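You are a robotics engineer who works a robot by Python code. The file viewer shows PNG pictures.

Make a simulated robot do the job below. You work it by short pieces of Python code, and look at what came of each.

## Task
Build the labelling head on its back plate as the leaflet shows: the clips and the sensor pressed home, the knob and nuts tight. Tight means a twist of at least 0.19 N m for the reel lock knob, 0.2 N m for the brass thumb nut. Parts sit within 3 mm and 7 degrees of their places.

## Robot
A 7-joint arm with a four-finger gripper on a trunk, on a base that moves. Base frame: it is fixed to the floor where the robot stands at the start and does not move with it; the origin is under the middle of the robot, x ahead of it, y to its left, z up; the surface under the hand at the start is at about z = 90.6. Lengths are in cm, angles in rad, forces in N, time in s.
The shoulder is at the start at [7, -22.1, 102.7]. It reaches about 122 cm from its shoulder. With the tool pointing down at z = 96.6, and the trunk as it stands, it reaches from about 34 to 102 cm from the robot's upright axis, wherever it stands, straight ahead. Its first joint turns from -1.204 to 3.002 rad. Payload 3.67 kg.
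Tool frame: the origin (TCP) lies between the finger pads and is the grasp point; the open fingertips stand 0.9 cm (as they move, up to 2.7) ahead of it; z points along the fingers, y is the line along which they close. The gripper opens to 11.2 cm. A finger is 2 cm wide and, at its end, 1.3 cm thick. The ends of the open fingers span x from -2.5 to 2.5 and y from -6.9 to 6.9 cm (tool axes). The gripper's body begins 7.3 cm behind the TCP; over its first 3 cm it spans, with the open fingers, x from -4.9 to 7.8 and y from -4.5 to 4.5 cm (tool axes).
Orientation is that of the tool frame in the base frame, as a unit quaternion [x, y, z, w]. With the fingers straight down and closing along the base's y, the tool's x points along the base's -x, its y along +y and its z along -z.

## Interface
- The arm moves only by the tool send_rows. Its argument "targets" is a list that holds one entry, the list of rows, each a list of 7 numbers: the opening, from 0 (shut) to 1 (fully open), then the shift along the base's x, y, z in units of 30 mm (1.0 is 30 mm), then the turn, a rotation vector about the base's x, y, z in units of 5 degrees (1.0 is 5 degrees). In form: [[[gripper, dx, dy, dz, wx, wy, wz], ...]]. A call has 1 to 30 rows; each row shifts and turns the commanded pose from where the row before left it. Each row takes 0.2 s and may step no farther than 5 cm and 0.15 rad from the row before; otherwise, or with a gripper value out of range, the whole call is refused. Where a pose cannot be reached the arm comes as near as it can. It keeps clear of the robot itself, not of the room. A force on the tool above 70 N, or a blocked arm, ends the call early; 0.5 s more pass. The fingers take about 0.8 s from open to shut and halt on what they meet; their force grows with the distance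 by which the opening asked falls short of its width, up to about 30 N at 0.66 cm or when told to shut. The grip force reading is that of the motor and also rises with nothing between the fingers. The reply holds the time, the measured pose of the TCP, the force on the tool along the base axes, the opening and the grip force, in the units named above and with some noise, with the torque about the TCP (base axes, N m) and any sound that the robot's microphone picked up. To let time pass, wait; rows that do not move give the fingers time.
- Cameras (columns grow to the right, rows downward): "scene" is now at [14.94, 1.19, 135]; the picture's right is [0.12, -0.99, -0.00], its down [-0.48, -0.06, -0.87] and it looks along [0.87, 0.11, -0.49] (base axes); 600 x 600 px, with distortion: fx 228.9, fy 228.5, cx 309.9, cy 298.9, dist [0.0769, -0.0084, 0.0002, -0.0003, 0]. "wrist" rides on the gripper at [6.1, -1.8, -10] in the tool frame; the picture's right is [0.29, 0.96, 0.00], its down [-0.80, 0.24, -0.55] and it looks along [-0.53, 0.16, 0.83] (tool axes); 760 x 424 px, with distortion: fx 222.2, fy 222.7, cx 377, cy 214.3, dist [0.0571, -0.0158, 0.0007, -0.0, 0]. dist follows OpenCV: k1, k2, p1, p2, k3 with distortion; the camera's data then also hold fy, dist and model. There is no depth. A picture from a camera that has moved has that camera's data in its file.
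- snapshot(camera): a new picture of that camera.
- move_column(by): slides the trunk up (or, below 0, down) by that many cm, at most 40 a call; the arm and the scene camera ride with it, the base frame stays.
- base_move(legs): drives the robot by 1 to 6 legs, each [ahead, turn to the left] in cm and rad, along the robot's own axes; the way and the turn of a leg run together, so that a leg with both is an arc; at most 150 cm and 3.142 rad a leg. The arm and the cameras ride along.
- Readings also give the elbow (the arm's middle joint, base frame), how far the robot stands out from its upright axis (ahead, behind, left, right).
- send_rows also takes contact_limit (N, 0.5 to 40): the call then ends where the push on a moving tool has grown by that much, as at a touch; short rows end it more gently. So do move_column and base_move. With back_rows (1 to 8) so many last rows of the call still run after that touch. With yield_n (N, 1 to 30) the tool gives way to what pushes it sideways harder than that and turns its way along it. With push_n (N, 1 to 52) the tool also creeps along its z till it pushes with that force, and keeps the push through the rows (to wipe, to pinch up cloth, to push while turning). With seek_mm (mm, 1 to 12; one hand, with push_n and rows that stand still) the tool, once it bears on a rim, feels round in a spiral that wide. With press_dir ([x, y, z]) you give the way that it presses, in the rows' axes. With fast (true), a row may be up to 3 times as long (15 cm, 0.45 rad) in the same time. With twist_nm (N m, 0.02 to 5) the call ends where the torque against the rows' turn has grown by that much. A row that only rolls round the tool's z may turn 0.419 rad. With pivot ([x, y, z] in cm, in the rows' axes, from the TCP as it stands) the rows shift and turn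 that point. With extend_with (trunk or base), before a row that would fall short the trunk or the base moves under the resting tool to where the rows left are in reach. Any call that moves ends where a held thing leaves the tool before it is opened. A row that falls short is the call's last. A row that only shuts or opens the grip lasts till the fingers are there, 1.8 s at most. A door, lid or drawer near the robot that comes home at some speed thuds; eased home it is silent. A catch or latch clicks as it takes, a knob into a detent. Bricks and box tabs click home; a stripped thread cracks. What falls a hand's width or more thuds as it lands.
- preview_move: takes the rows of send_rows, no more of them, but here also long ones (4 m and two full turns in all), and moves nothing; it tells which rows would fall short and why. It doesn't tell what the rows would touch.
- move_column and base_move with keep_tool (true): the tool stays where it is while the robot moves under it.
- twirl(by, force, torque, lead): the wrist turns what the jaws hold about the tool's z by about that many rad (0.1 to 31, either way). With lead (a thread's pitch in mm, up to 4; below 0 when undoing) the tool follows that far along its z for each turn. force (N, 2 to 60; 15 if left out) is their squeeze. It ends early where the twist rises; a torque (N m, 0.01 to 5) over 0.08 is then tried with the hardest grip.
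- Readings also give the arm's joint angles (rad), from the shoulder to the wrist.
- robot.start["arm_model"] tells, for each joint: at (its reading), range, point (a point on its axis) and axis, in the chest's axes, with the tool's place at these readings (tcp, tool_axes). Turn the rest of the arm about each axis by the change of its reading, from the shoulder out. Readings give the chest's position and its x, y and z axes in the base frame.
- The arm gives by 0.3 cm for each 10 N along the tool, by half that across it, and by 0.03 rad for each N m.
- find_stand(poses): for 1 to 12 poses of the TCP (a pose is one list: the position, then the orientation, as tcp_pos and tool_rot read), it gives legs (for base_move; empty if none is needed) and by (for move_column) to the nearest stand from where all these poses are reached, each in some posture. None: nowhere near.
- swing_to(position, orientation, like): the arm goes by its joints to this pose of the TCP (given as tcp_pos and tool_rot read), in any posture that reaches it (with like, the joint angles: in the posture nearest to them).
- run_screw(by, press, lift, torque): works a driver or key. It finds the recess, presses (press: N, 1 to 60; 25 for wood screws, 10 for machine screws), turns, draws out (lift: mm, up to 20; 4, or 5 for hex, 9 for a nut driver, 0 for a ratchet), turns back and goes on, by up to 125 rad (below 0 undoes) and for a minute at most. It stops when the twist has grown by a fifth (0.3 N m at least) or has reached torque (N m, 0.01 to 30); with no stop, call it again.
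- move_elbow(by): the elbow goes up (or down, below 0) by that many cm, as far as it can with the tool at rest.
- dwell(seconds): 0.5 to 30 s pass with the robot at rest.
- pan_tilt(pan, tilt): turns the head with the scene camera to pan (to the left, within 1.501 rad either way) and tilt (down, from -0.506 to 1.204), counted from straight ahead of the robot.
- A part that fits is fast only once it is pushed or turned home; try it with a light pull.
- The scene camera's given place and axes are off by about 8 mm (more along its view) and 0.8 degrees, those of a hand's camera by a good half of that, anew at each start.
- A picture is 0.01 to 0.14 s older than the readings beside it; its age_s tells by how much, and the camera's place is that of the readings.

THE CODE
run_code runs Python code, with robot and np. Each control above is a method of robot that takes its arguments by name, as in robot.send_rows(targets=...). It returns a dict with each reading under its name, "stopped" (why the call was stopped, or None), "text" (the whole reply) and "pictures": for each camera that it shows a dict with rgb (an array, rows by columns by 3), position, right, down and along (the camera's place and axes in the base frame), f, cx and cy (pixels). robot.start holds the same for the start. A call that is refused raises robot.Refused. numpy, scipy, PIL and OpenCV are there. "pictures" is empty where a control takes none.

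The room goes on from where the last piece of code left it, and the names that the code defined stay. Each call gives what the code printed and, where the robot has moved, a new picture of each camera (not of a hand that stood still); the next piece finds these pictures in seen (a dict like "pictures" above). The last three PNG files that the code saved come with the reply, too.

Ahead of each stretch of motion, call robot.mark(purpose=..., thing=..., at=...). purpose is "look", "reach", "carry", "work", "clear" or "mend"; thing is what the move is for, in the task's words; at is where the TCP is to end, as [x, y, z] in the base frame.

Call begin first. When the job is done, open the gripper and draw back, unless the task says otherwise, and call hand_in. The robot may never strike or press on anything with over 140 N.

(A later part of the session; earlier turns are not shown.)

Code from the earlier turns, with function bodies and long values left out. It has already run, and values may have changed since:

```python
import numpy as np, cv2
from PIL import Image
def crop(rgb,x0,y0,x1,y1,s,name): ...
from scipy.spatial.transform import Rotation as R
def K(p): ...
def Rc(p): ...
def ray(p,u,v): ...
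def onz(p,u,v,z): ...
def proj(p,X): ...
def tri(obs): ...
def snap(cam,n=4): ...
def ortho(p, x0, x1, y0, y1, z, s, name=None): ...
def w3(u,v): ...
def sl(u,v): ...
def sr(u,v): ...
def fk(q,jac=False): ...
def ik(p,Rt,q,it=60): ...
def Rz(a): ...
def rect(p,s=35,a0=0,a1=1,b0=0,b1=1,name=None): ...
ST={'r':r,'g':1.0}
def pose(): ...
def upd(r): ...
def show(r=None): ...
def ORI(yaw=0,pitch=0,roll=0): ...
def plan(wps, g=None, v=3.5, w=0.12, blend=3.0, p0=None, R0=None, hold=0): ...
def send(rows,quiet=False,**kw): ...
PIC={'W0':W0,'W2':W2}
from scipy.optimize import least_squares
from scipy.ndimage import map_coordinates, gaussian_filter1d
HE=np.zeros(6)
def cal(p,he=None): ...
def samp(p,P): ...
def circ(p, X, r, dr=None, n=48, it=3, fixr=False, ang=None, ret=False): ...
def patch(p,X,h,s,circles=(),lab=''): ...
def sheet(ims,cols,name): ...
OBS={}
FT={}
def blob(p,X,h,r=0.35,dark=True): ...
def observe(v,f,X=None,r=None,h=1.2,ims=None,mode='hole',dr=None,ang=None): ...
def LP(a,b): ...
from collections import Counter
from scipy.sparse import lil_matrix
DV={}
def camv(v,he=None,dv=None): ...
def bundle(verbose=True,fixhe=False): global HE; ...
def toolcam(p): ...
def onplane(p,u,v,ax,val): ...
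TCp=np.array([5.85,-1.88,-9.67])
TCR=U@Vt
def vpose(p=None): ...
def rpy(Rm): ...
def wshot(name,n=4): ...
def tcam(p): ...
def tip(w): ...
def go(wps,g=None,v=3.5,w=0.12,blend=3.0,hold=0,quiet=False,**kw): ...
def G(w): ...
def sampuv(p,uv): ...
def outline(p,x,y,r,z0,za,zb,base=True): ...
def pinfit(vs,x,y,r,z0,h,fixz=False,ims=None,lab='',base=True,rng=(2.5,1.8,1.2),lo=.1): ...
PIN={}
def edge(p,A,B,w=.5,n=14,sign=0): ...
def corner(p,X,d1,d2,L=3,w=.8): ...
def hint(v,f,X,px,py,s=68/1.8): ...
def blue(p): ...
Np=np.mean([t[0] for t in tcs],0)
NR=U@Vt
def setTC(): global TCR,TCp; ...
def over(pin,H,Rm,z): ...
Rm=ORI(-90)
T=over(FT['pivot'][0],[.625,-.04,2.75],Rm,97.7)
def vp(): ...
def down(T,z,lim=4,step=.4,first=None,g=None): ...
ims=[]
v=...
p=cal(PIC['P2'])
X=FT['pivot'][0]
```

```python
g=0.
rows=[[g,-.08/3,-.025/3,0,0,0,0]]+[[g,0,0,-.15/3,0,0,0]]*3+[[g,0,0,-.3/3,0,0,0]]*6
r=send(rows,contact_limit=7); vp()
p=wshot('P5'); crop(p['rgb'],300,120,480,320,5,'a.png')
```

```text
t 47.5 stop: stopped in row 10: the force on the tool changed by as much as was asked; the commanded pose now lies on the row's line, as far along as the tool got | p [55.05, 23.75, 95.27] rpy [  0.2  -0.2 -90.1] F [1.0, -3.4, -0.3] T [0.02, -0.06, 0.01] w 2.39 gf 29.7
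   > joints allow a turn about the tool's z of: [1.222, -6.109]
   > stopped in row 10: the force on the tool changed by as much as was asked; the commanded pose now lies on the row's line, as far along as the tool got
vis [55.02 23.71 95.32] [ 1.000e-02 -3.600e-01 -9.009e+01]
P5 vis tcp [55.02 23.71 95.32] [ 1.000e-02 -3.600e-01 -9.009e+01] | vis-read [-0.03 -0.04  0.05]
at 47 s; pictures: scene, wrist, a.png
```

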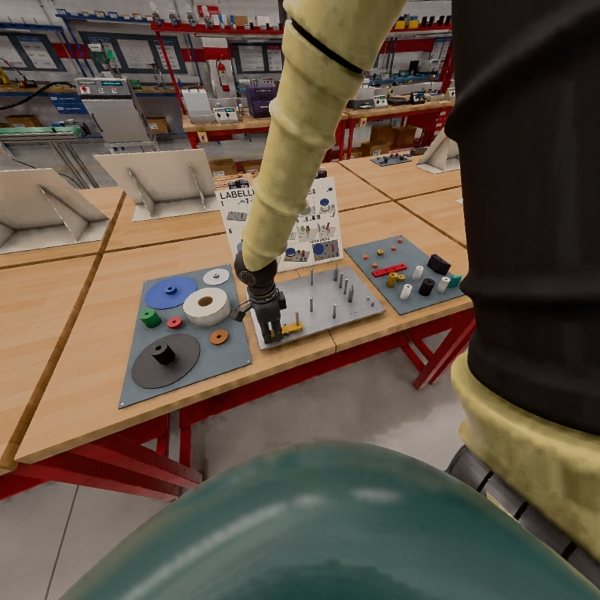

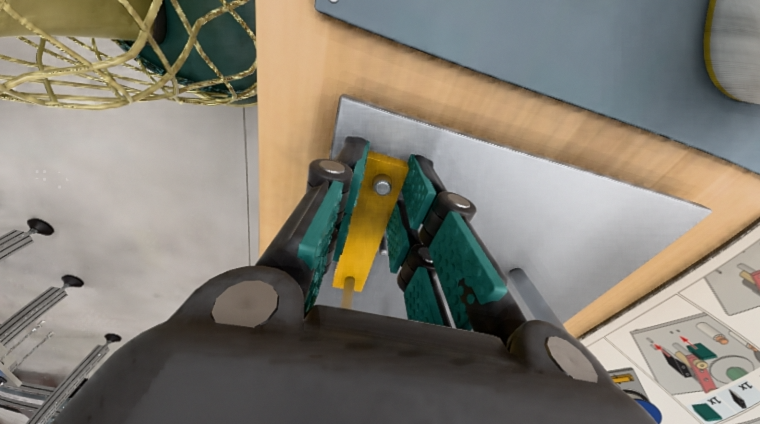

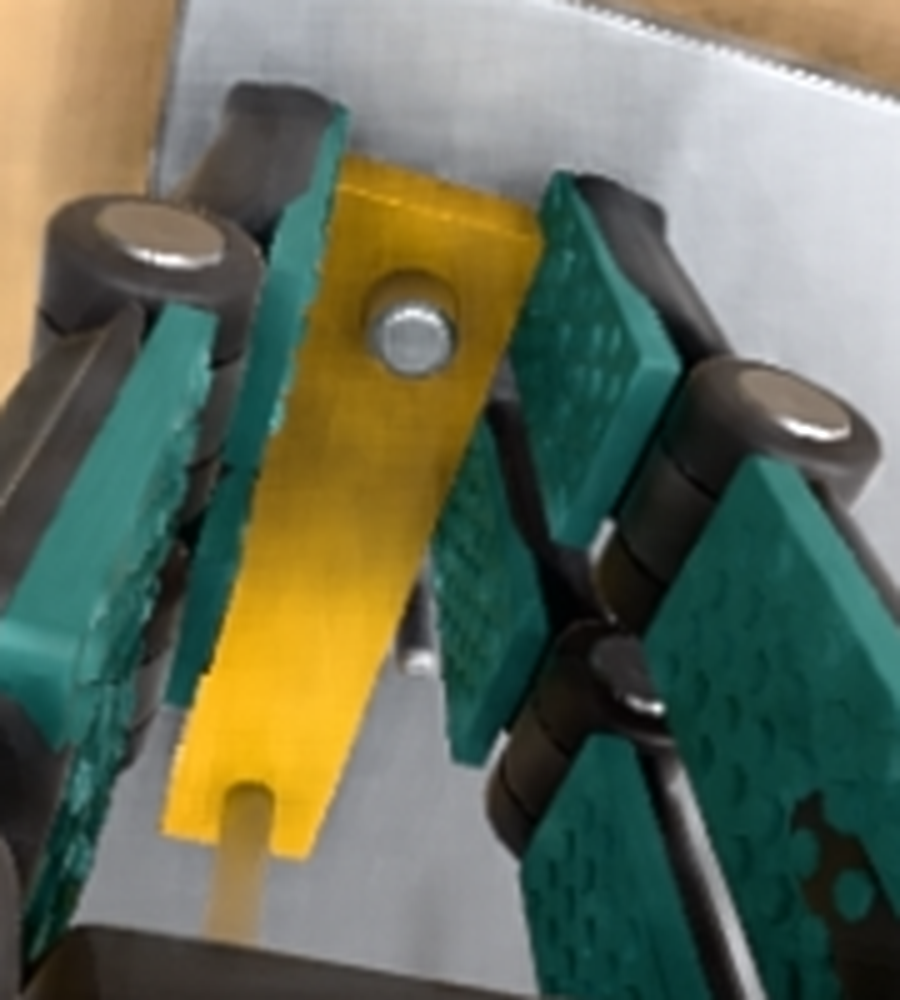

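```python
LN={'pf':(FT['FR'][0][:2].copy(),FT['FL'][0][:2].copy()),'pl':(FT['FL'][0][:2].copy(),FT['BL'][0][:2].copy()),'pb':(FT['BL'][0][:2].copy(),FT['BR'][0][:2].copy()),'pr':(FT['BR'][0][:2].copy(),FT['FR'][0][:2].copy())}
ZP=92.4
LOBS={}
def inview(p,P,m=6):
    c=(P-p['position'])@Rc(p); uv=proj(p,P); h,w=p['rgb'].shape[:2]
    return (c[:,2]>0)&(np.hypot(c[:,0],c[:,1])<1.9*c[:,2])&(uv[:,0]>m)&(uv[:,0]<w-m)&(uv[:,1]>m)&(uv[:,1]<h-m)
def lineobs(v,w=.4,p=None):
    p=p or camv(v); out={}
    for k,(A,B) in LN.items():
        A3,B3=np.r_[A,ZP],np.r_[B,ZP]; L=np.linalg.norm(B-A); d=(B3-A3)/L; n=np.array([-d[1],d[0],0])   # n points outward
        C=A3+d*np.arange(.8,L-.8,.35)[:,None]; C=C[inview(p,C)]
        if len(C)<4: continue
        px=np.linalg.norm(proj(p,C+n*.1)-proj(p,C),axis=1)*10; ww=np.maximum(w,2.5/px)
        s=np.linspace(-1,1,41); I=samp(p,C[:,None]+n*(s[None,:,None]*ww[:,None,None]))
        ins=I[:,:4].mean(1); ou=samp(p,C+n*(ww+.25)[:,None])
        ok=(ins.min(1)>85)&(np.abs(ins[:,0]-ins[:,2])<25)&(np.abs(ins[:,1]-ins[:,2])<18)
        if (p['position']-A3)@n>7: continue
        wood=(ou[:,0]-ou[:,2]>35)&(ou[:,0]>110)&(ou[:,1]>ou[:,2]+12)&(ou[:,2]>.3*ou[:,0])
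        if k=='pl': wood|=(ou[:,2]-ou[:,0]>12)&(ou[:,2]<ins[:,2]-35)
        g=-gaussian_filter1d(I[...,2],1.5,axis=1,order=1,mode='nearest'); j=g.argmax(1); ok&=wood&(j>2)&(j<38)&(g.max(1)>2.0); j=np.clip(j,1,39); i=np.arange(len(C))
        den=g[i,j-1]-2*g[i,j]+g[i,j+1]; o=(s[j]+np.clip(.5*(g[i,j-1]-g[i,j+1])/np.where(den<-1e-9,den,-1e9),-1,1)*.05)*ww
        if ok.sum()>=5: out[k]=proj(p,(C+n*o[:,None])[ok])
    LOBS[v]=out; return out
def backz(p,uv,z):
    x=cv2.undistortPointsIter(uv.reshape(-1,1,2).astype(float),K(p),np.array(p['dist'],float),None,None,(3,50,1e-9))[:,0]
    return np.c_[x,np.ones(len(x))]
def lres(p,xn,A,B,z):
    n=np.cross(np.r_[A,z]-p['position'],np.r_[B,z]-p['position'])@Rc(p); return (xn@n)/np.hypot(n[0],n[1])*p['f']
SV=np.array([.0012]*3+[.07]*3)
def loc(v,show_=True):
    DV.pop(v,None)
    for it in range(2):
        ob=lineobs(v,.4 if it==0 else .25); xn={k:backz(PIC[v],u,ZP) for k,u in ob.items()}
        pts=[(FT[f][0],u) for (vv,f),u in OBS.items() if vv==v and f in FT and sum(ff==f for _,ff in OBS)>1]
        def fun(dv):
            p=camv(v,dv=dv); e=[]
            for k in xn:
                a=lres(p,xn[k],*LN[k],ZP)/.3; e.append(np.sign(a)*np.sqrt(4*np.log1p(a*a/4))*min(1,np.sqrt(6/len(a))))
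            for X,u in pts: a=(proj(p,X)[0]-u)/.3; e.append(np.sign(a)*np.sqrt(4*np.log1p(a*a/4)))
            return np.concatenate(e+[dv/SV])
        s=least_squares(fun,DV.get(v,np.zeros(6)),x_scale=SV); DV[v]=s.x
    sd=np.sqrt(np.diag(np.linalg.inv(s.jac.T@s.jac))); p=camv(v); Rt=Rc(p)@TCR.T; t=p['position']-Rt@TCp
    if show_: print(v,'loc',t.round(3),rpy(Rt).round(2),'dv',DV[v][3:].round(2),'sd',sd[3:].round(3),{k:(len(xn[k]),round(float(np.median(lres(p,xn[k],*LN[k],ZP))),2)) for k in xn})
    return t,Rt
ims=[]
for v in('P1','P2','P3','P4','P5','R1'):
    d0=DV.get(v); loc(v); im=PIC[v]['rgb'].copy()
    for u in LOBS[v].values():
        for a in u: cv2.circle(im,(int(round(a[0])),int(round(a[1]))),1,(255,0,255),-1)
    ims.append(im)
sheet(ims,2,'a.png')
print(circ(camv('P5'),[55.08,24.35,94.36],.38,dr=.12))
```

```text
P1 loc [ 57.834   2.948 108.874] [ -0.05  -0.28 -25.05] dv [0.03 0.04 0.06] sd [0.014 0.017 0.013] {'pf': (108, 0.16), 'pl': (66, -0.2), 'pb': (32, 0.07), 'pr': (44, 0.23)}
P2 loc [ 55.107  19.765 103.306] [ 3.000e-02  1.900e-01 -9.007e+01] dv [ 0.02 -0.01 -0.07] sd [0.014 0.014 0.022] {'pf': (22, -0.1), 'pl': (66, -0.09), 'pb': (26, -0.47)}
P3 loc [55.107 23.613 97.458] [ 4.000e-02 -1.400e-01 -9.011e+01] dv [ 0.02  0.03 -0.07] sd [0.011 0.014 0.025] {'pf': (9, 0.05), 'pl': (66, -0.07), 'pb': (10, -0.06)}
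P4 loc [55.18  23.725 97.139] [ 4.000e-02 -7.000e-02 -9.014e+01] dv [ 0.1  -0.01 -0.07] sd [0.011 0.013 0.025] {'pf': (8, -0.1), 'pl': (66, -0.05), 'pb': (10, -0.08)}
P5 loc [55.083 23.65  95.232] [  0.    -0.38 -90.2 ] dv [ 0.06 -0.06 -0.09] sd [0.009 0.012 0.024] {'pf': (7, -0.07), 'pl': (66, -0.07), 'pb': (7, -0.01)}
R1 loc [ 73.886 -24.019 112.066] [ 0.18 -0.32 44.75] dv [-0.07  0.01  0.01] sd [0.015 0.013 0.013] {'pf': (50, -0.13), 'pb': (106, -0.38)}
(array([55.06175848, 24.35728357, 94.36      ]), np.float64(0.3773004049764941), np.float64(0.006667554365708261))
at 47 s; pictures: a.png
```

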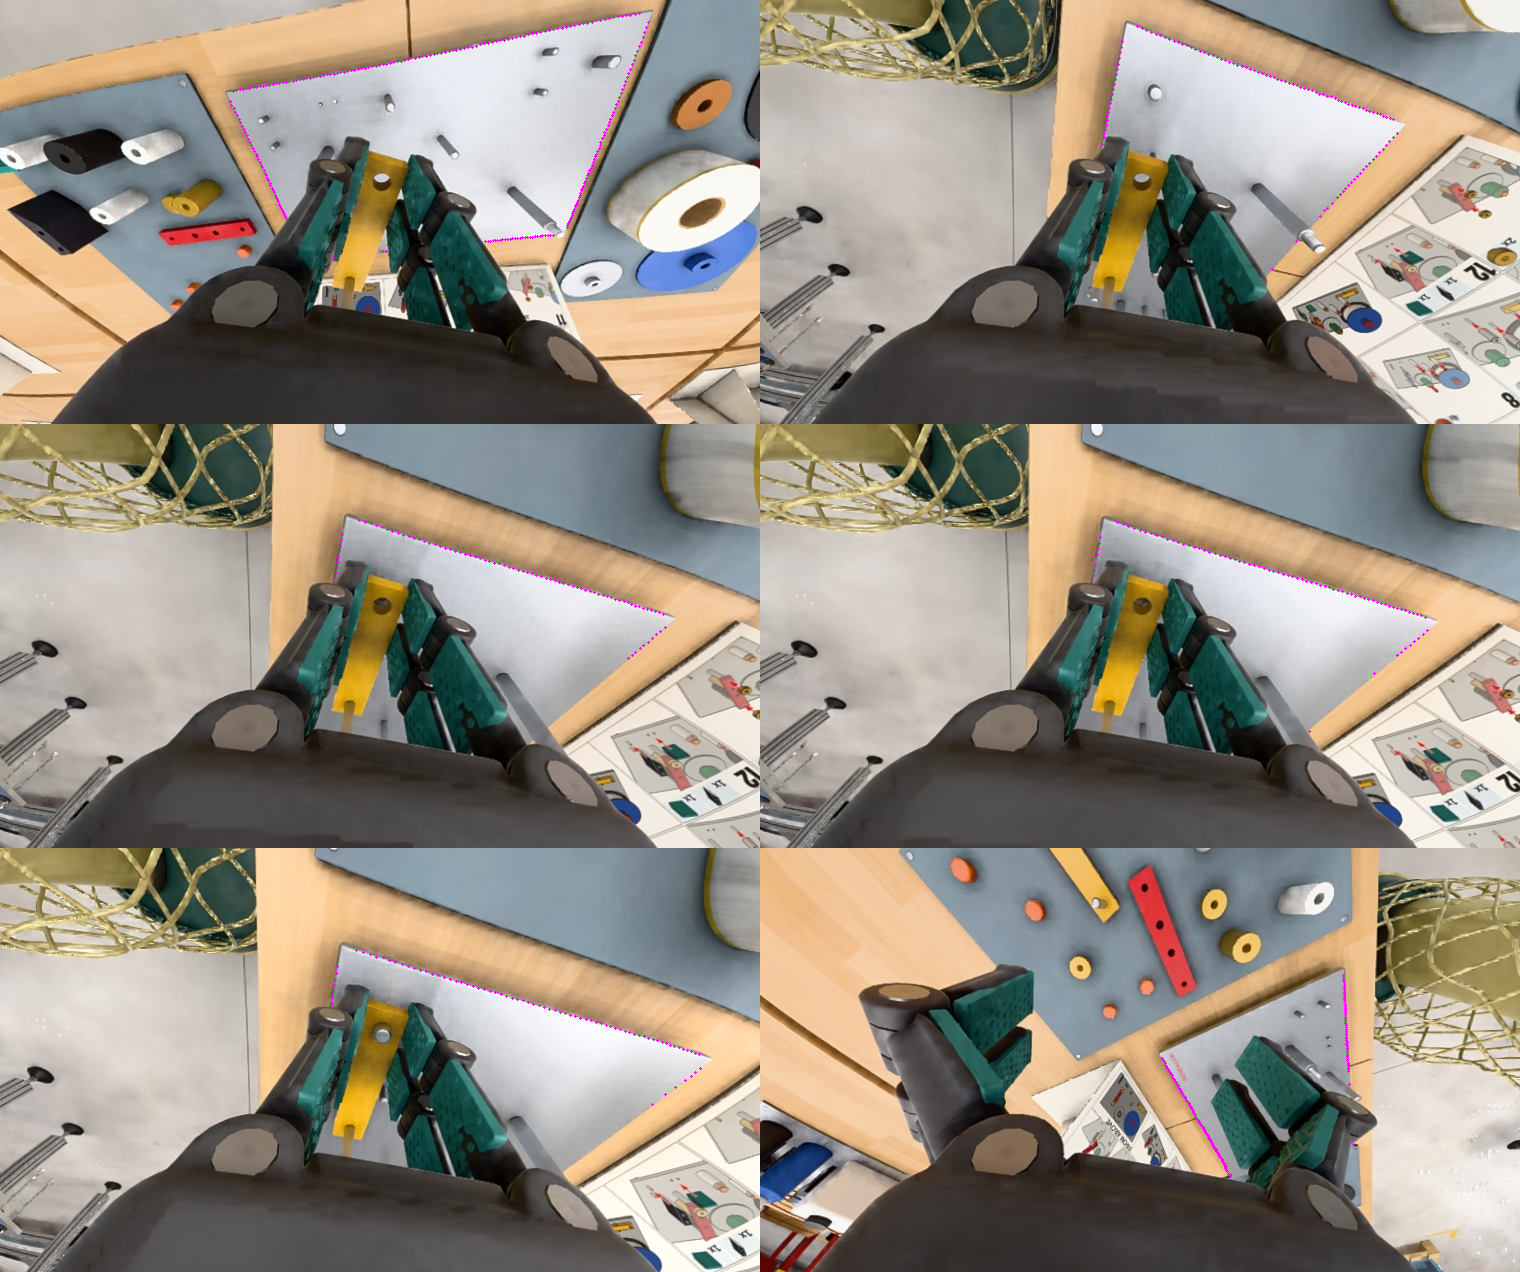

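```python
PL=np.array([64.26,7.90,12.35,19.85,0.0,92.42]) # centre, half sizes, yaw, top
def plines(PL):
    c=PL[:2];M=Rz(PL[4])[:2,:2];q=lambda a,b:c+M@[a*PL[2],b*PL[3]]
    return {'pf':(q(-1,-1),q(-1,1)),'pl':(q(-1,1),q(1,1)),'pb':(q(1,1),q(1,-1)),'pr':(q(1,-1),q(-1,-1))}
from scipy.optimize._numdiff import approx_derivative,group_columns
def bundle(verbose=True,only=None):
    global HE,PL,LN,ZP
    cnt=Counter(f for v,f in OBS); fs=[f for f in cnt if cnt[f]>1]; fi={f:i for i,f in enumerate(fs)}
    vs=sorted({v for v,f in OBS if f in fi}|{v for v in LOBS if LOBS[v]}); by={v:[f for (vv,f) in OBS if vv==v and f in fi] for v in vs}
    ix={v:np.array([fi[f] for f in by[v]],int) for v in vs}; uv={v:np.array([OBS[v,f] for f in by[v]]) for v in vs}
    xn={v:{k:backz(PIC[v],u[np.linspace(0,len(u)-1,min(len(u),16)).astype(int)],0) for k,u in LOBS.get(v,{}).items()} for v in vs}
    nv=len(vs); sv=np.array([SV if v!='W0' else [.005]*3+[.5]*3 for v in vs]); sh=np.r_[[.008]*3,[.45]*3]; o=12+6*nv
    def fun(x):
        he=x[:6];ln=plines(x[6:12]);dv=x[12:o].reshape(-1,6);X=x[o:].reshape(-1,3);e=[]
        for i,v in enumerate(vs):
            p=camv(v,he,dv[i])
            if len(ix[v]): e.append((proj(p,X[ix[v]])-uv[v]).ravel()/.25)
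            for k,a in xn[v].items(): e.append(lres(p,a,*ln[k],x[11])/.45)
        e=np.concatenate(e); e=np.sign(e)*np.sqrt(4*np.log1p(e*e/4))
        return np.r_[e,he/sh,(dv/sv).ravel()]
    x=np.r_[HE,PL,np.array([DV.get(v,np.zeros(6)) for v in vs]).ravel(),np.array([FT[f][0] for f in fs]).ravel()]
    m=len(fun(x)); S=lil_matrix((m,len(x)),dtype=int); k=0
    for i,v in enumerate(vs):
        for j in ix[v]:
            S[k:k+2,:6]=1;S[k:k+2,12+6*i:18+6*i]=1;S[k:k+2,o+3*j:o+3+3*j]=1;k+=2
        n=sum(len(a) for a in xn[v].values())
        if n: S[k:k+n,:12]=1;S[k:k+n,12+6*i:18+6*i]=1;k+=n
    for j in range(6): S[k+j,j]=1
    for j in range(6*nv): S[k+6+j,12+j]=1
    S=S.tocsr(); gr=group_columns(S); lam=1e-3; c=np.sum(fun(x)**2)
    for it in range(40):
        J=approx_derivative(fun,x,method='2-point',abs_step=1e-6,sparsity=(S,gr)); H=(J.T@J).toarray(); g=J.T@fun(x)
        while lam<1e6:
            d=-np.linalg.solve(H+lam*np.diag(np.diag(H))*1e-2+1e-6*np.eye(len(x)),g); c2=np.sum(fun(x+d)**2)
            if c2<c: break
            lam*=5
        if c2>=c: break
        x=x+d; lam/=5; dc=c-c2; c=c2
        if dc<1e-2: break
    HE=x[:6].copy(); PL=x[6:12].copy(); LN=plines(PL); ZP=PL[5]; X=x[o:].reshape(-1,3); sd=np.sqrt(np.diag(np.linalg.inv(H+1e-6*np.eye(len(x)))))
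    for i,v in enumerate(vs): DV[v]=x[12+6*i:18+6*i].copy()
    for f in fs: FT[f]=(X[fi[f]].copy(),FT[f][1])
    print('HE deg',np.degrees(HE[:3]).round(2),'+-',np.degrees(sd[:3]).round(2),'cm',HE[3:].round(3),'+-',sd[3:6].round(3),'PL',PL.round(3)); setTC()
    print('dv rms',np.degrees(np.sqrt(np.mean([DV[v][:3]**2 for v in vs if v!='W0'],0))).round(3),np.sqrt(np.mean([DV[v][3:]**2 for v in vs if v!='W0'],0)).round(3))
    for v in vs:
        if len(ix[v]):
            e=np.linalg.norm(proj(camv(v),X[ix[v]])-uv[v],axis=1); bad=[(f,round(float(a),1)) for f,a in zip(by[v],e) if a>.8 and f[0]!='L']
            if bad: print(v,bad)
    for f in fs:
        if f[0]!='L' and (only is None or f in only): print(f,FT[f][0].round(2),sd[o+3*fi[f]:o+3+3*fi[f]].round(2),cnt[f])
observe('P5','pivot',r=.38,mode='edge',dr=.12)
for v in('W2','W0','LB'): lineobs(v,.3)
bundle()
def release(w,up,then=(),v=3.5,wv=.135,**kw):
    send([[G(w),0,0,0,0,0,0]],quiet=True); t,Rt=vpose()
    return go([(t+[0,0,up],Rt)]+list(then),v=v,w=wv,blend=min(2,up/2),**kw)
robot.mark(purpose='clear',thing='yellow dancer arm',at=[55.1,23.7,101])
send([[G(3.8),0,0,0,0,0,0]])
robot.mark(purpose='reach',thing='brown brake washer',at=[60.6,37.4,93.2])
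t,Rt=vpose()
go([(t+[0,0,6],Rt),([58,31,106],ORI(-50),G(7.5))],w=.135)
p=wshot('A1'); loc('A1'); ortho(camv('A1'),48,98,10,62,91.5,22,'a.png')
```

```text
HE deg [ 0.1  -0.21  0.42] +- [0.06 0.07 0.07] cm [-0.014  0.254  0.043] +- [0.048 0.105 0.097] PL [6.4254e+01 7.9520e+00 1.2358e+01 1.9848e+01 1.0000e-03 9.2433e+01]
TC [ 5.935 -1.834 -9.971]
dv rms [0.014 0.02  0.055] [0.043 0.051 0.049]
br1 [ 69.26 -19.6   91.66] [0.04 0.05 0.16] 4
br2 [ 69.26 -23.8   91.69] [0.05 0.04 0.16] 4
br3 [ 69.26 -27.04  91.72] [0.05 0.05 0.17] 4
br4 [ 69.26 -30.78  91.69] [0.05 0.05 0.17] 4
nutA [ 63.47 -25.88  92.42] [0.05 0.05 0.16] 4
nutB [ 79.87 -27.86  92.43] [0.06 0.05 0.19] 3
brass [ 62.49 -21.06  95.61] [0.05 0.04 0.16] 4
wh1 [ 55.77 -21.88  95.66] [0.06 0.05 0.17] 2
wh2 [ 62.18 -31.43  95.63] [0.06 0.05 0.15] 3
pe1 [ 66.09 -41.05  95.71] [0.07 0.06 0.16] 3
pe2 [ 63.3  -41.09  95.73] [0.07 0.06 0.16] 3
cl1 [ 73.74 -21.66  91.86] [0.04 0.05 0.16] 4
cl2 [ 80.04 -21.15  91.69] [0.06 0.05 0.19] 3
cl3 [ 80.91 -34.85  91.77] [0.07 0.06 0.21] 3
cl4 [ 84.92 -40.75  91.77] [0.06 0.06 0.18] 4
m1 [ 88.97 -16.99  90.66] [0.05 0.04 0.16] 4
m3 [ 50.59 -17.    90.72] [0.07 0.06 0.19] 2
FL [51.89 27.79 92.43] [0.05 0.06 0.16] 3
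BL [76.55 27.78 92.52] [0.09 0.05 0.17] 2
FR [ 51.9  -11.95  92.38] [0.05 0.05 0.16] 3
BR [ 76.63 -11.97  92.38] [0.05 0.05 0.18] 3
pivot [55.07 24.41 94.38] [0.04 0.05 0.15] 5
stopA [56.68 19.47 93.81] [0.04 0.07 0.17] 3
stopB [53.45 19.54 93.71] [0.04 0.07 0.17] 3
g1 [59.76  9.91 98.34] [0.04 0.05 0.16] 3
g2 [54.76  4.42 98.35] [0.04 0.05 0.16] 3
peA [57.58 -8.88 93.93] [0.04 0.04 0.16] 3
peB [54.77 -8.85 94.  ] [0.04 0.04 0.16] 3
spindle [ 68.02  19.09 101.72] [0.05 0.04 0.15] 2
sA [54.23 -1.08 92.85] [0.04 0.05 0.16] 2
sB [54.28 -2.67 92.95] [0.04 0.05 0.16] 2
yh [ 76.94 -35.28  91.81] [0.07 0.26 0.73] 2
t 48.0 stop: None | p [54.96, 23.94, 95.27] rpy [  0.2  -0.2 -90. ] F [-0.9, 0.5, -0.7] T [0.03, 0.02, 0.01] w 3.76 gf 0.0
   > mean force: [0.64, -1.32, -0.45]
   > joints allow a turn about the tool's z of: [1.222, -6.109]
t 50.3 stop: None | p [58.0, 31.06, 106.16] rpy [  0.4  -0.1 -49.8] F [-0.5, 0.5, 0.4] T [0.0, -0.01, 0.01] w 7.5 gf 0.0
   > joints allow a turn about the tool's z of: [1.745, -5.411]
A1 vis tcp [ 57.99  30.88 106.21] [  0.24  -0.06 -49.79] | vis-read [-0.01 -0.18  0.05]
A1 loc [ 58.024  30.915 106.258] [  0.26  -0.09 -49.76] dv [0.03 0.03 0.05] sd [0.026 0.023 0.038] {'pf': (92, -0.01), 'pl': (65, -0.03), 'pb': (23, 0.06)}
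at 50 s; pictures: scene, wrist, a.png
```

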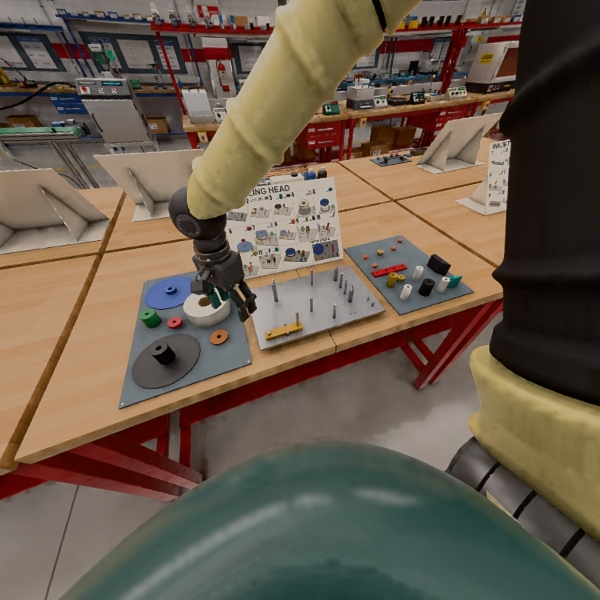

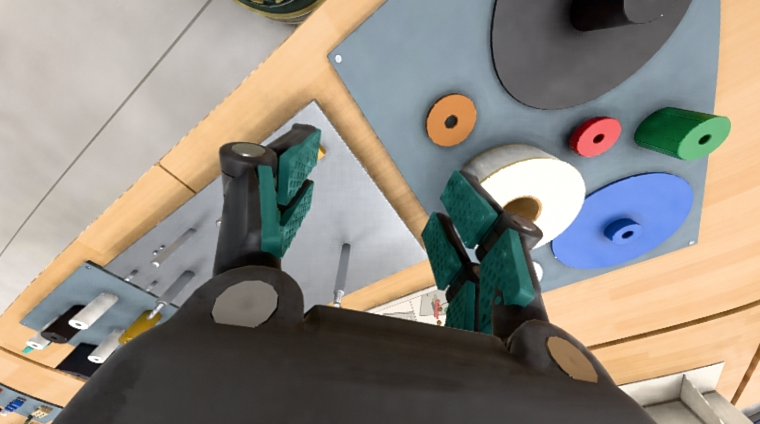

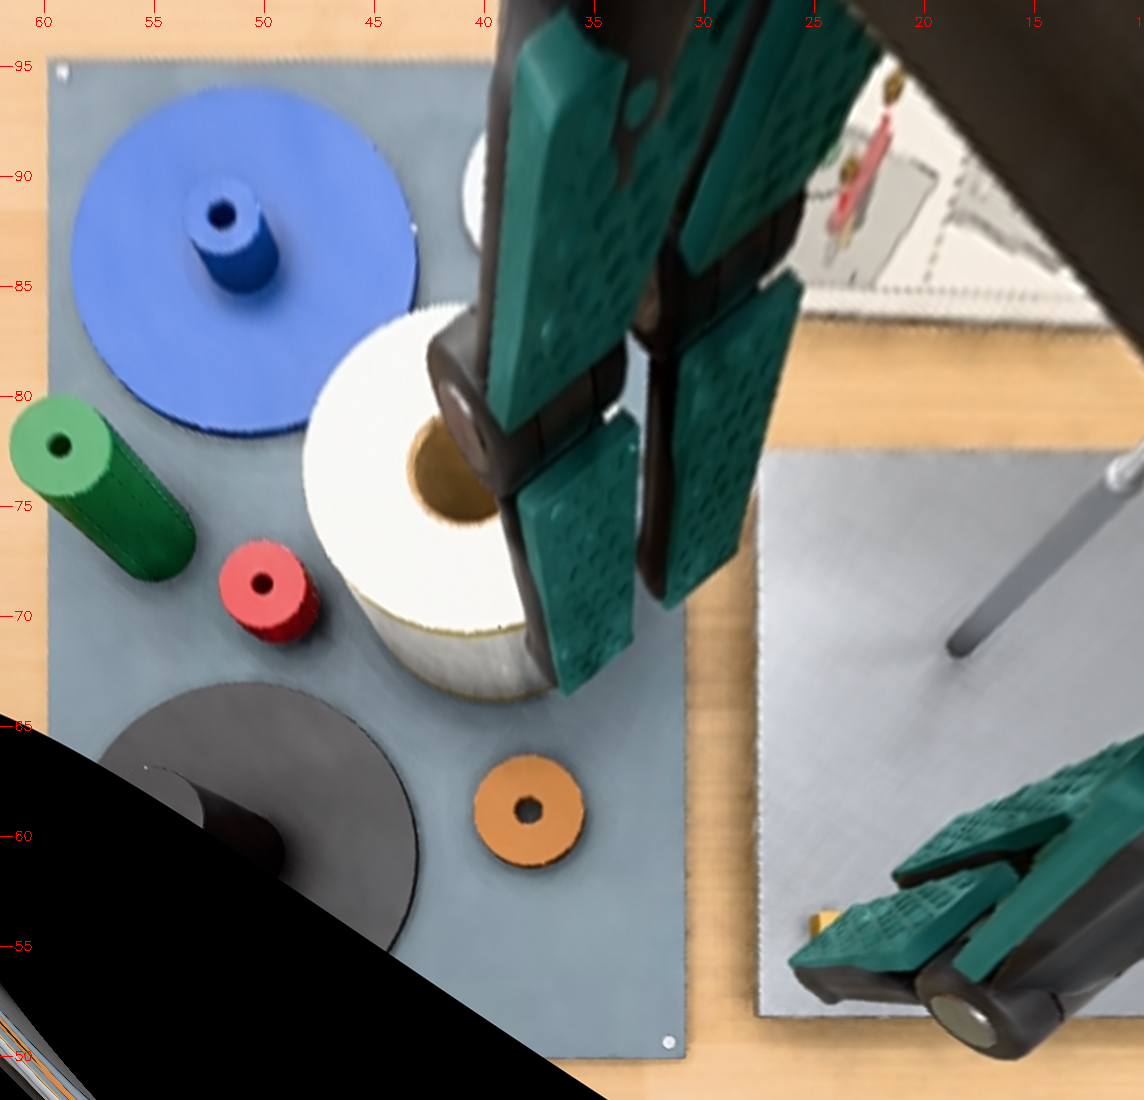

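```python
FC=[((1300,313),2.47,5.6),((1222,432),.5,5.6),((1188,485),-.5,5.6),((1127,578),-2.47,5.6),((412,55),2.47,-5.6),((413,215),.53,-5.6),((405,290),-.5,-5.6),((403,415),-2.47,-5.6)]
def setTC():
    global TCp,TCR
    TCR=NR@R.from_rotvec(HE[:3]).as_matrix(); t=dict(PIC['R1']); t['right'],t['down'],t['along']=TCR.T
    uv=np.array([(170+(u+.5)/4-.5,110+(v+.5)/4-.5) for (u,v),x,y in FC]); X=np.array([(x,y,.6) for _,x,y in FC])
    def fun(c): t['position']=c; return (proj(t,X)-uv).ravel()
    TCp=least_squares(fun,[5.9,-1.85,-10]).x; print('TC',TCp.round(3),'by mount',(Np+NR@HE[3:]).round(3))
setTC()
ims=[]
L={'wash':([61.15,38,91.4],.62,['A1','P1','W2']),'knob':([70.5,49.6,92.6],.42,['A1','W2']),'green':([73.3,54.8,95.2],.42,['A1','W2','W0']),'blue':([86.4,51,92.6],.62,['A1','P1','LA','W0']),'grey':([89.2,36.2,91.8],.42,['P1','LA','W2']),'black':([59.2,50.5,96],.62,['W2'])}
for f,(X,r,vs) in L.items():
    for v in vs: observe(v,f,X,r,h=1.3,ims=ims)
for v in('A1','P1','W2','W0'): observe(v,'reel',[72.5,39.3,95.5],2.0,ims=ims,mode='edge',dr=.7,ang=(70,200) if v=='A1' else None)
sheet(ims,10,'a.png')
for f in list(L)+['reel']:
    o=[(camv(v),*OBS[v,ff]) for v,ff in OBS if ff==f]
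    if len(o)>1: X,e=tri(o); FT[f]=(X,FT[f][1]); print(f,X.round(2),np.abs(e).max())
```

```text
TC [ 5.849 -1.817 -9.964] by mount [ 5.935 -1.834 -9.971]
wash [61.16 38.01 91.53] 0.2
knob [70.61 49.36 92.66] 0.0
green [74.02 55.62 95.12] 0.6
blue [86.64 51.14 92.55] 0.5
grey [89.63 36.47 92.05] 0.1
reel [72.74 39.76 95.51] 0.3
at 50 s; pictures: a.png
```

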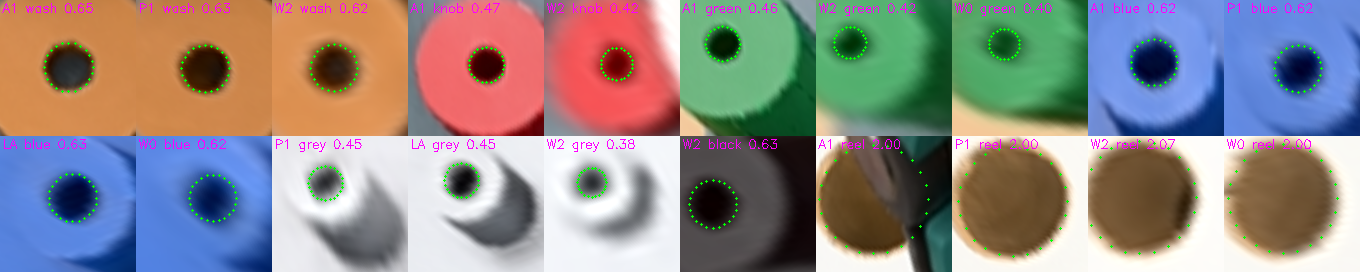

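```python
for v,a in(('A1',(40,200)),('P1',(-60,200)),('W2',None)): print(v,circ(camv(v),FT['reel'][0],6.2,dr=.4,ang=a))
print(circ(camv('A1'),FT['wash'][0],2.5))
def est():
    t,Rt=vpose(); t2,R2=pose(); return (t+t2+OFF)/2,Rt
OFF=np.zeros(3)
def go(wps,g=None,v=3.5,w=0.135,blend=3.0,hold=0,quiet=False,at=None,**kw):
    p0,R0=at or est(); return send(plan(wps,g,v,w,blend,p0,R0,hold),quiet,**kw)
ZM=90.72
X=FT['wash'][0]; Rm=ORI(-10); z=ZM+.05+tip(5)
go([([X[0],X[1],z+6],Rm,G(6.4)),([X[0],X[1],z+2.2],Rm,G(6.4))],blend=2,at=loc('A1',False))
p=wshot('A2'); C,rr,res=observe('A2','wash'); Ht=PIC['A2']['Rt'].T@(C-PIC['A2']['tcp']); print(C,Ht)
t=PIC['A2']['tcp']
r=go([([C[0],C[1],z],Rm)],v=1.0,contact_limit=4,at=(t,PIC['A2']['Rt']))
if not r['stopped']:
    send([[0,0,0,0,0,0,0]]); p=wshot('A3'); zt=PIC['A3']['tcp'][2]-91.52; print(circ(tcam(p),[0,0,zt],.64))
```

```text
A1 (array([72.86553873, 39.72999347, 95.51324331]), np.float64(6.251325395653511), np.float64(0.01289853354142556))
P1 (array([72.81046663, 39.93502942, 95.51324331]), np.float64(6.249499923711065), np.float64(0.03323923028307796))
W2 (array([72.76413099, 39.84478501, 95.51324331]), np.float64(6.258122982262361), np.float64(0.030926516937624715))
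(array([61.18073006, 37.98156979, 91.52727451]), np.float64(2.466648602535012), np.float64(0.014087200540729095))
t 52.4 stop: None | p [61.13, 38.0, 95.18] rpy [ -0.3   0.6 -10.1] F [-0.1, -0.7, -0.1] T [-0.01, -0.01, -0.01] w 6.37 gf 0.0
   > joints allow a turn about the tool's z of: [2.094, -4.712]
A2 vis tcp [61.12 38.04 95.27] [ -0.36   0.45 -10.09] | vis-read [-0.01  0.04  0.09]
[61.23156898 38.03057192 91.52727451] [-0.13675353  0.0325399   3.74338772]
t 53.7 stop: None | p [61.29, 38.09, 93.27] rpy [  0.1  -0.1 -10.2] F [0.9, -0.4, 0.5] T [-0.03, 0.01, 0.04] w 6.37 gf 0.0
   > joints allow a turn about the tool's z of: [2.094, -4.712]
t 55.0 stop: None | p [61.3, 38.13, 93.32] rpy [  0.   -0.1 -10.2] F [-0.1, 0.1, 2.1] T [0.04, -0.02, 0.05] w 4.83 gf 29.7
   > mean force: [-0.28, -0.33, 1.13]
   > joints allow a turn about the tool's z of: [2.094, -4.712]
A3 vis tcp [61.26 37.93 93.3 ] [ -0.02  -0.03 -10.16] | vis-read [-0.04 -0.2  -0.02]
(array([ 0.03423885, -0.01539134,  1.78363908]), np.float64(0.6494203263085258), np.float64(0.016082265942511997))
at 55 s; pictures: scene, wrist
```

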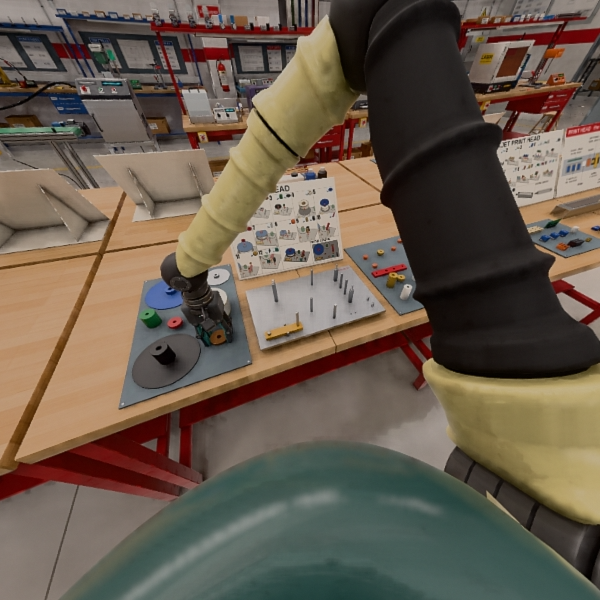

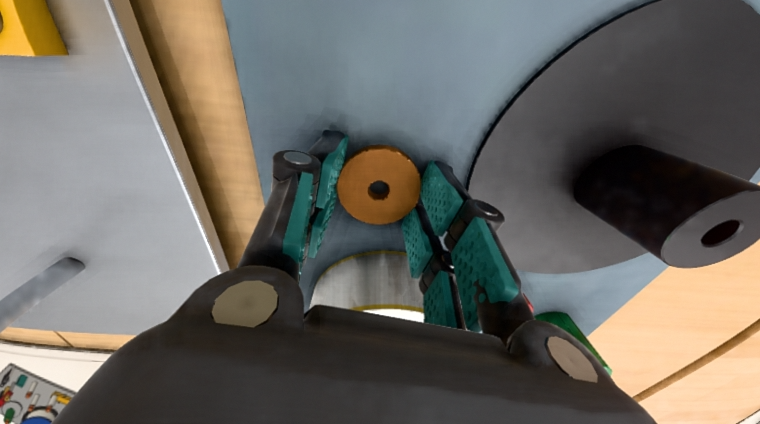

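```python
ims=[]
th,e=pinfit(['P1','P2','A1'],68.05,19.1,.6,ZP,6,fixz=True,ims=ims,lab='sp'); print(th,e); PIN['spindle']=th
robot.mark(purpose='carry',thing='brown brake washer',at=[68.05,19.1,95.1])
Rm=ORI(-10); H=[.034,-.015,2.58]; T=over(th,H,Rm,104.9); t,Rt=est()
go([(t+[0,0,7],Rm),([64,30,106.5],Rm),(T+[0,0,1.6],Rm),(T,Rm)],blend=2,hold=1)
p=wshot('A4'); t,Rt=loc('A4'); print(circ(tcam(p),[0,0,1.78],.64))
ims.append(cv2.resize(p['rgb'][130:266,310:446],(544,544),interpolation=cv2.INTER_CUBIC)); sheet(ims,4,'a.png')
```

```text
[68.03105075 19.08665538  0.57473861 92.43296085] 0.23129678163639789
t 57.9 stop: None | p [67.96, 19.12, 104.75] rpy [  0.3  -0.3 -10.1] F [0.5, 0.0, 0.9] T [-0.01, -0.01, 0.02] w 4.83 gf 30.0
   > joints allow a turn about the tool's z of: [2.793, -4.363]
A4 vis tcp [ 67.97  19.09 104.85] [  0.14  -0.27 -10.09] | vis-read [ 0.01 -0.03  0.1 ]
A4 loc [ 67.939  19.033 104.858] [  0.1   -0.29 -10.06] dv [-0.03 -0.06  0.  ] sd [0.033 0.027 0.024] {'pl': (37, -0.0), 'pb': (46, -0.09), 'pr': (15, 0.01)}
(array([0.04882982, 0.00397671, 1.78      ]), np.float64(0.6335612021898269), np.float64(0.02139116282571807))
at 58 s; pictures: scene, wrist
```

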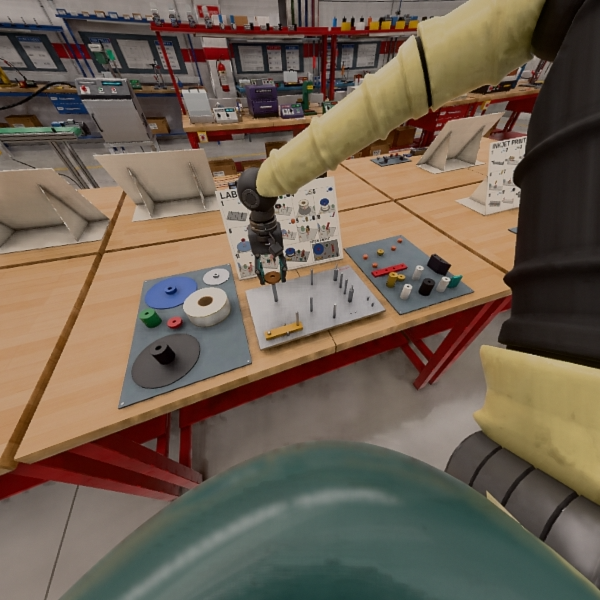

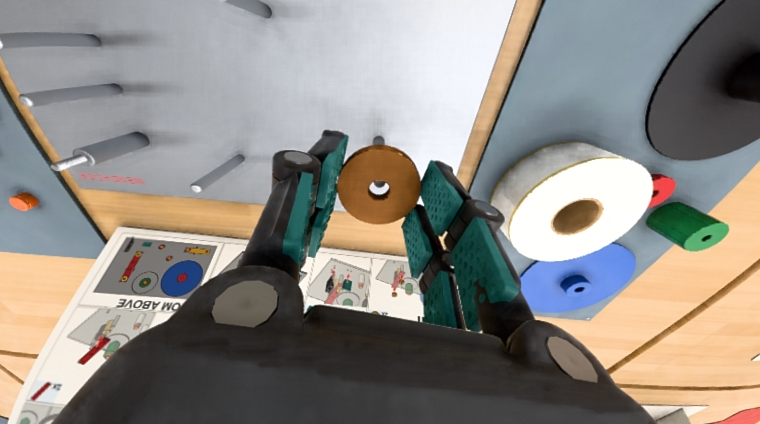

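```python
def insert(at,pin,H,zs,lim=9,g=None,**kw):
    # zs: list of (z of the part's underside, step); the part's hole H (tool frame) is brought on the pin's axis first
    t,Rt=at; g=ST['g'] if g is None else g; h=t+Rt@np.array(H); d=np.array(pin[:2])-h[:2]; print('corr',d.round(3),'under',h[2].round(2))
    rows=[[g,d[0]/3,d[1]/3,0,0,0,0]] if np.linalg.norm(d)>.015 else []; z=h[2]
    for zz,st in zs:
        if zz>=z: continue
        n=max(1,int(np.ceil((z-zz)/st))); rows+=[[g,0,0,(zz-z)/n/3,0,0,0]]*n; z=zz
    r=send([[float(x) for x in a] for a in rows],contact_limit=lim,**kw); t,Rt=est(); print('underside now',(t+Rt@np.array(H)).round(2)); return r
H=[.045,-.005,2.58]
r=insert(loc('A4'),PIN['spindle'],H,[(100.3,.5),(99.4,.2),(93.1,.5),(92.4,.2)])
p=wshot('A5'); loc('A5'); print(circ(tcam(p),[0,0,1.78],2.47))
```

```text
A4 loc [ 67.939  19.033 104.858] [  0.1   -0.29 -10.06] dv [-0.03 -0.06  0.  ] sd [0.033 0.027 0.024] {'pl': (37, -0.0), 'pb': (46, -0.09), 'pr': (15, 0.01)}
corr [0.124 0.048] under 102.28
t 63.5 stop: None | p [68.14, 19.11, 94.96] rpy [  0.1  -0.2 -10.1] F [-1.0, 1.0, 3.1] T [-0.05, 0.13, 0.01] w 4.83 gf 29.5
   > joints allow a turn about the tool's z of: [2.793, -4.363]
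underside now [68.08 19.04 92.47]
A5 vis tcp [68.09 18.97 95.14] [  0.03  -0.27 -10.15] | vis-read [-0.05 -0.14  0.18]
A5 loc [68.059 19.067 95.18 ] [  0.04  -0.27 -10.13] dv [-0.03  0.1   0.04] sd [0.05  0.034 0.042] {'pl': (29, 0.06), 'pb': (46, -0.01)}
(array([ 0.15156275, -0.03458158,  1.78      ]), np.float64(2.532214505712086), np.float64(0.03604921755121837))
at 64 s; pictures: scene, wrist
```

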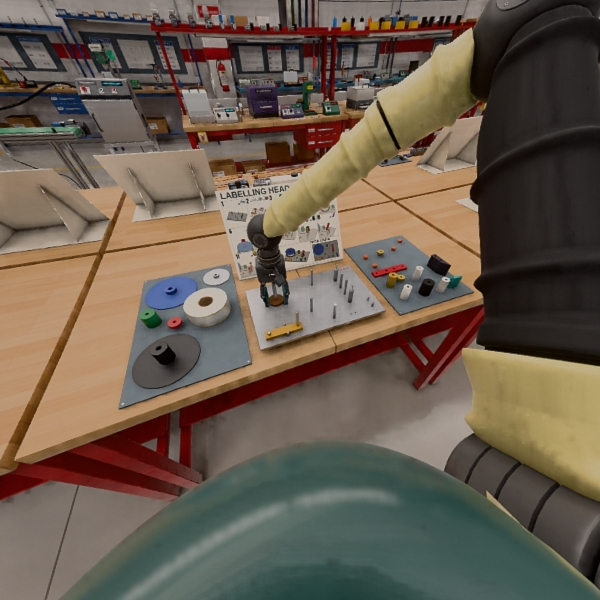

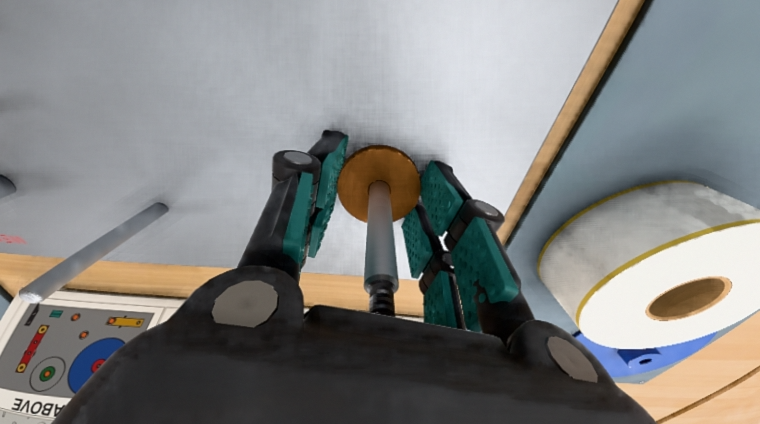

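```python
robot.mark(purpose='clear',thing='brown brake washer',at=[68.1,19.1,106])
send([[G(6.0),0,0,0,0,0,0]],quiet=True)
t,Rt=est(); X=FT['grey'][0]; Rm=ORI(0)
robot.mark(purpose='reach',thing='grey take-up disc',at=[X[0],X[1],93.8])
go([(t+[0,0,11.5],Rt,G(6)),([76,32,107],Rm,G(5)),([X[0]-1,X[1],101.5],Rm,G(4)),([X[0],X[1],97.5],Rm,G(4))],blend=2)
p=wshot('G1'); ims=[]; C,rr,res=observe('G1','grey',ims=ims); print(C,rr)
print(tri([(camv(v),*OBS[v,f]) for v,f in OBS if f=='grey']))
for z in(91.0,91.2): print(circ(p,[C[0],C[1],z],4.6,dr=.5,ang=(100,260)))
print(circ(p,C,.85,dr=.25))
crop(p['rgb'],270,70,500,270,5,'a.png')
```

```text
t 67.8 stop: None | p [89.52, 36.59, 97.58] rpy [ 0.2 -0.   0.3] F [0.2, -0.9, 0.1] T [0.02, -0.03, -0.01] w 3.99 gf 0.1
   > joints allow a turn about the tool's z of: [2.618, -3.84]
G1 vis tcp [89.43 36.62 97.36] [ 0.21 -0.09  0.16] | vis-read [-0.09  0.03 -0.22]
[89.61818969 36.51365502 92.05211709] 0.4699027724218458
(array([89.64566193, 36.50097027, 92.02587776]), [array([ 0. , -0.1]), array([0.1, 0.1]), array([-0.,  0.]), array([-0.3,  0.2])])
(array([89.62794007, 36.51666743, 91.        ]), np.float64(4.6291825381215945), np.float64(0.00539790796110573))
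(array([89.5535957 , 36.49493943, 91.2       ]), np.float64(4.572390997057078), np.float64(0.005309497921900608))
(array([89.63227834, 36.51721867, 92.05211709]), np.float64(1.0486319108547917), np.float64(0.024965692364232184))
at 68 s; pictures: scene, wrist, a.png
```

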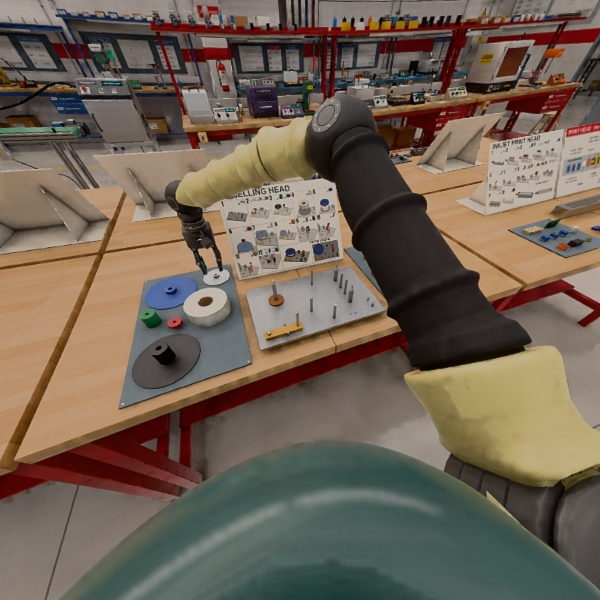

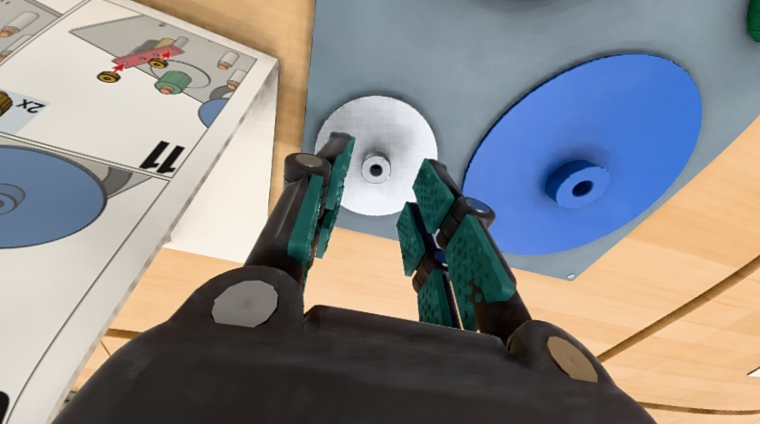

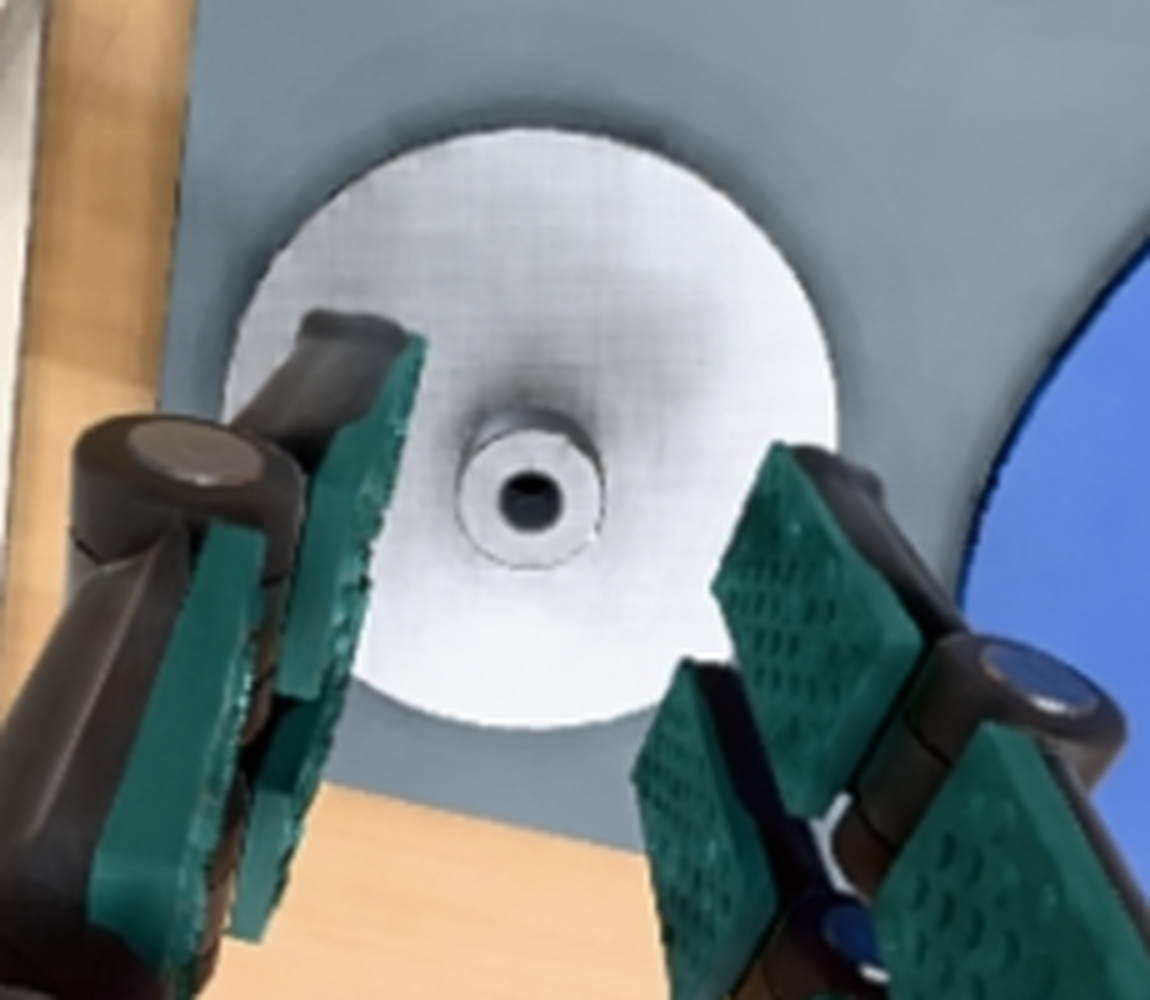

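```python
t=PIC['G1']['tcp'].copy(); t[2]=97.47
r=go([([89.64,36.51,93.88],Rm)],v=1.2,contact_limit=4,g=G(3.2),at=(t,PIC['G1']['Rt']))
assert not r['stopped']
send([[0,0,0,0,0,0,0]]); p=wshot('G2'); zt=est()[0][2]-92.03; Hc=circ(tcam(p),[0,0,zt],.46); print(Hc,circ(tcam(p),[0,0,zt+1],4.6,dr=.4,ang=(-45,45)))
ims=[]
for nm,(x,y,r_,h,vs) in {'take':(71.5,5.45,.4,4.5,['A4','A5']),'postB':(70.7,-3.3,.7,3.5,['A4','R1']),'rB':(66.5,-3.3,.4,4.5,['A4','W0']),'rF':(63.2,-3.3,.4,4.5,['A4','W0']),'g1':(59.76,9.9,.4,4.5,['P1','A1','W2']),'g2':(54.76,4.42,.4,4,['P1','A1','R1'])}.items():
    th,e=pinfit(vs,x,y,r_,ZP,h,fixz=True,ims=ims,lab=nm); PIN[nm]=th; print(nm,th.round(2),round(e,2))
sheet(ims,10,'a.png')
crop(p['rgb'],270,70,500,270,4,'b.png')
```

```text
t 69.7 stop: None | p [89.84, 36.51, 93.95] rpy [ 0.2 -0.   0.3] F [0.1, 0.0, 0.0] T [0.01, -0.01, -0.02] w 3.28 gf 0.1
   > joints allow a turn about the tool's z of: [2.618, -3.84]
t 70.3 stop: None | p [89.83, 36.57, 93.95] rpy [ 0.2  0.  -0.3] F [-0.4, 0.9, 0.3] T [0.06, -0.02, 0.03] w 1.79 gf 30.3
   > mean force: [-0.23, 0.14, 0.12]
   > joints allow a turn about the tool's z of: [2.618, -3.84]
G2 vis tcp [89.73 36.44 93.93] [ 0.21 -0.06 -0.28] | vis-read [-0.1  -0.13 -0.02]
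(array([-0.09229399, -0.00622576,  1.91197635]), np.float64(0.4855920870999081), np.float64(0.005558951797805772)) (array([-0.04292174, -0.01287423,  2.91197635]), np.float64(4.642127677947294), np.float64(0.00535209774466372))
take [71.29  5.3   0.39 92.43] 0.5
postB [70.48 -3.29  0.68 92.43] 0.25
rB [66.27 -3.26  0.38 92.43] 0.26
rF [63.03 -3.28  0.38 92.43] 0.36
g1 [59.76  9.91  0.38 92.43] 0.11
code21:6: RuntimeWarning: invalid value encountered in arccos
  c=np.array([x,y]); d=c-p['position'][:2]; D=np.linalg.norm(d); a0=np.arctan2(-d[1],-d[0]); ht=np.arccos(min(r/D,1))
g2 [54.75  4.4   0.38 92.43] 0.28
at 70 s; pictures: scene, wrist, a.png, b.png
```

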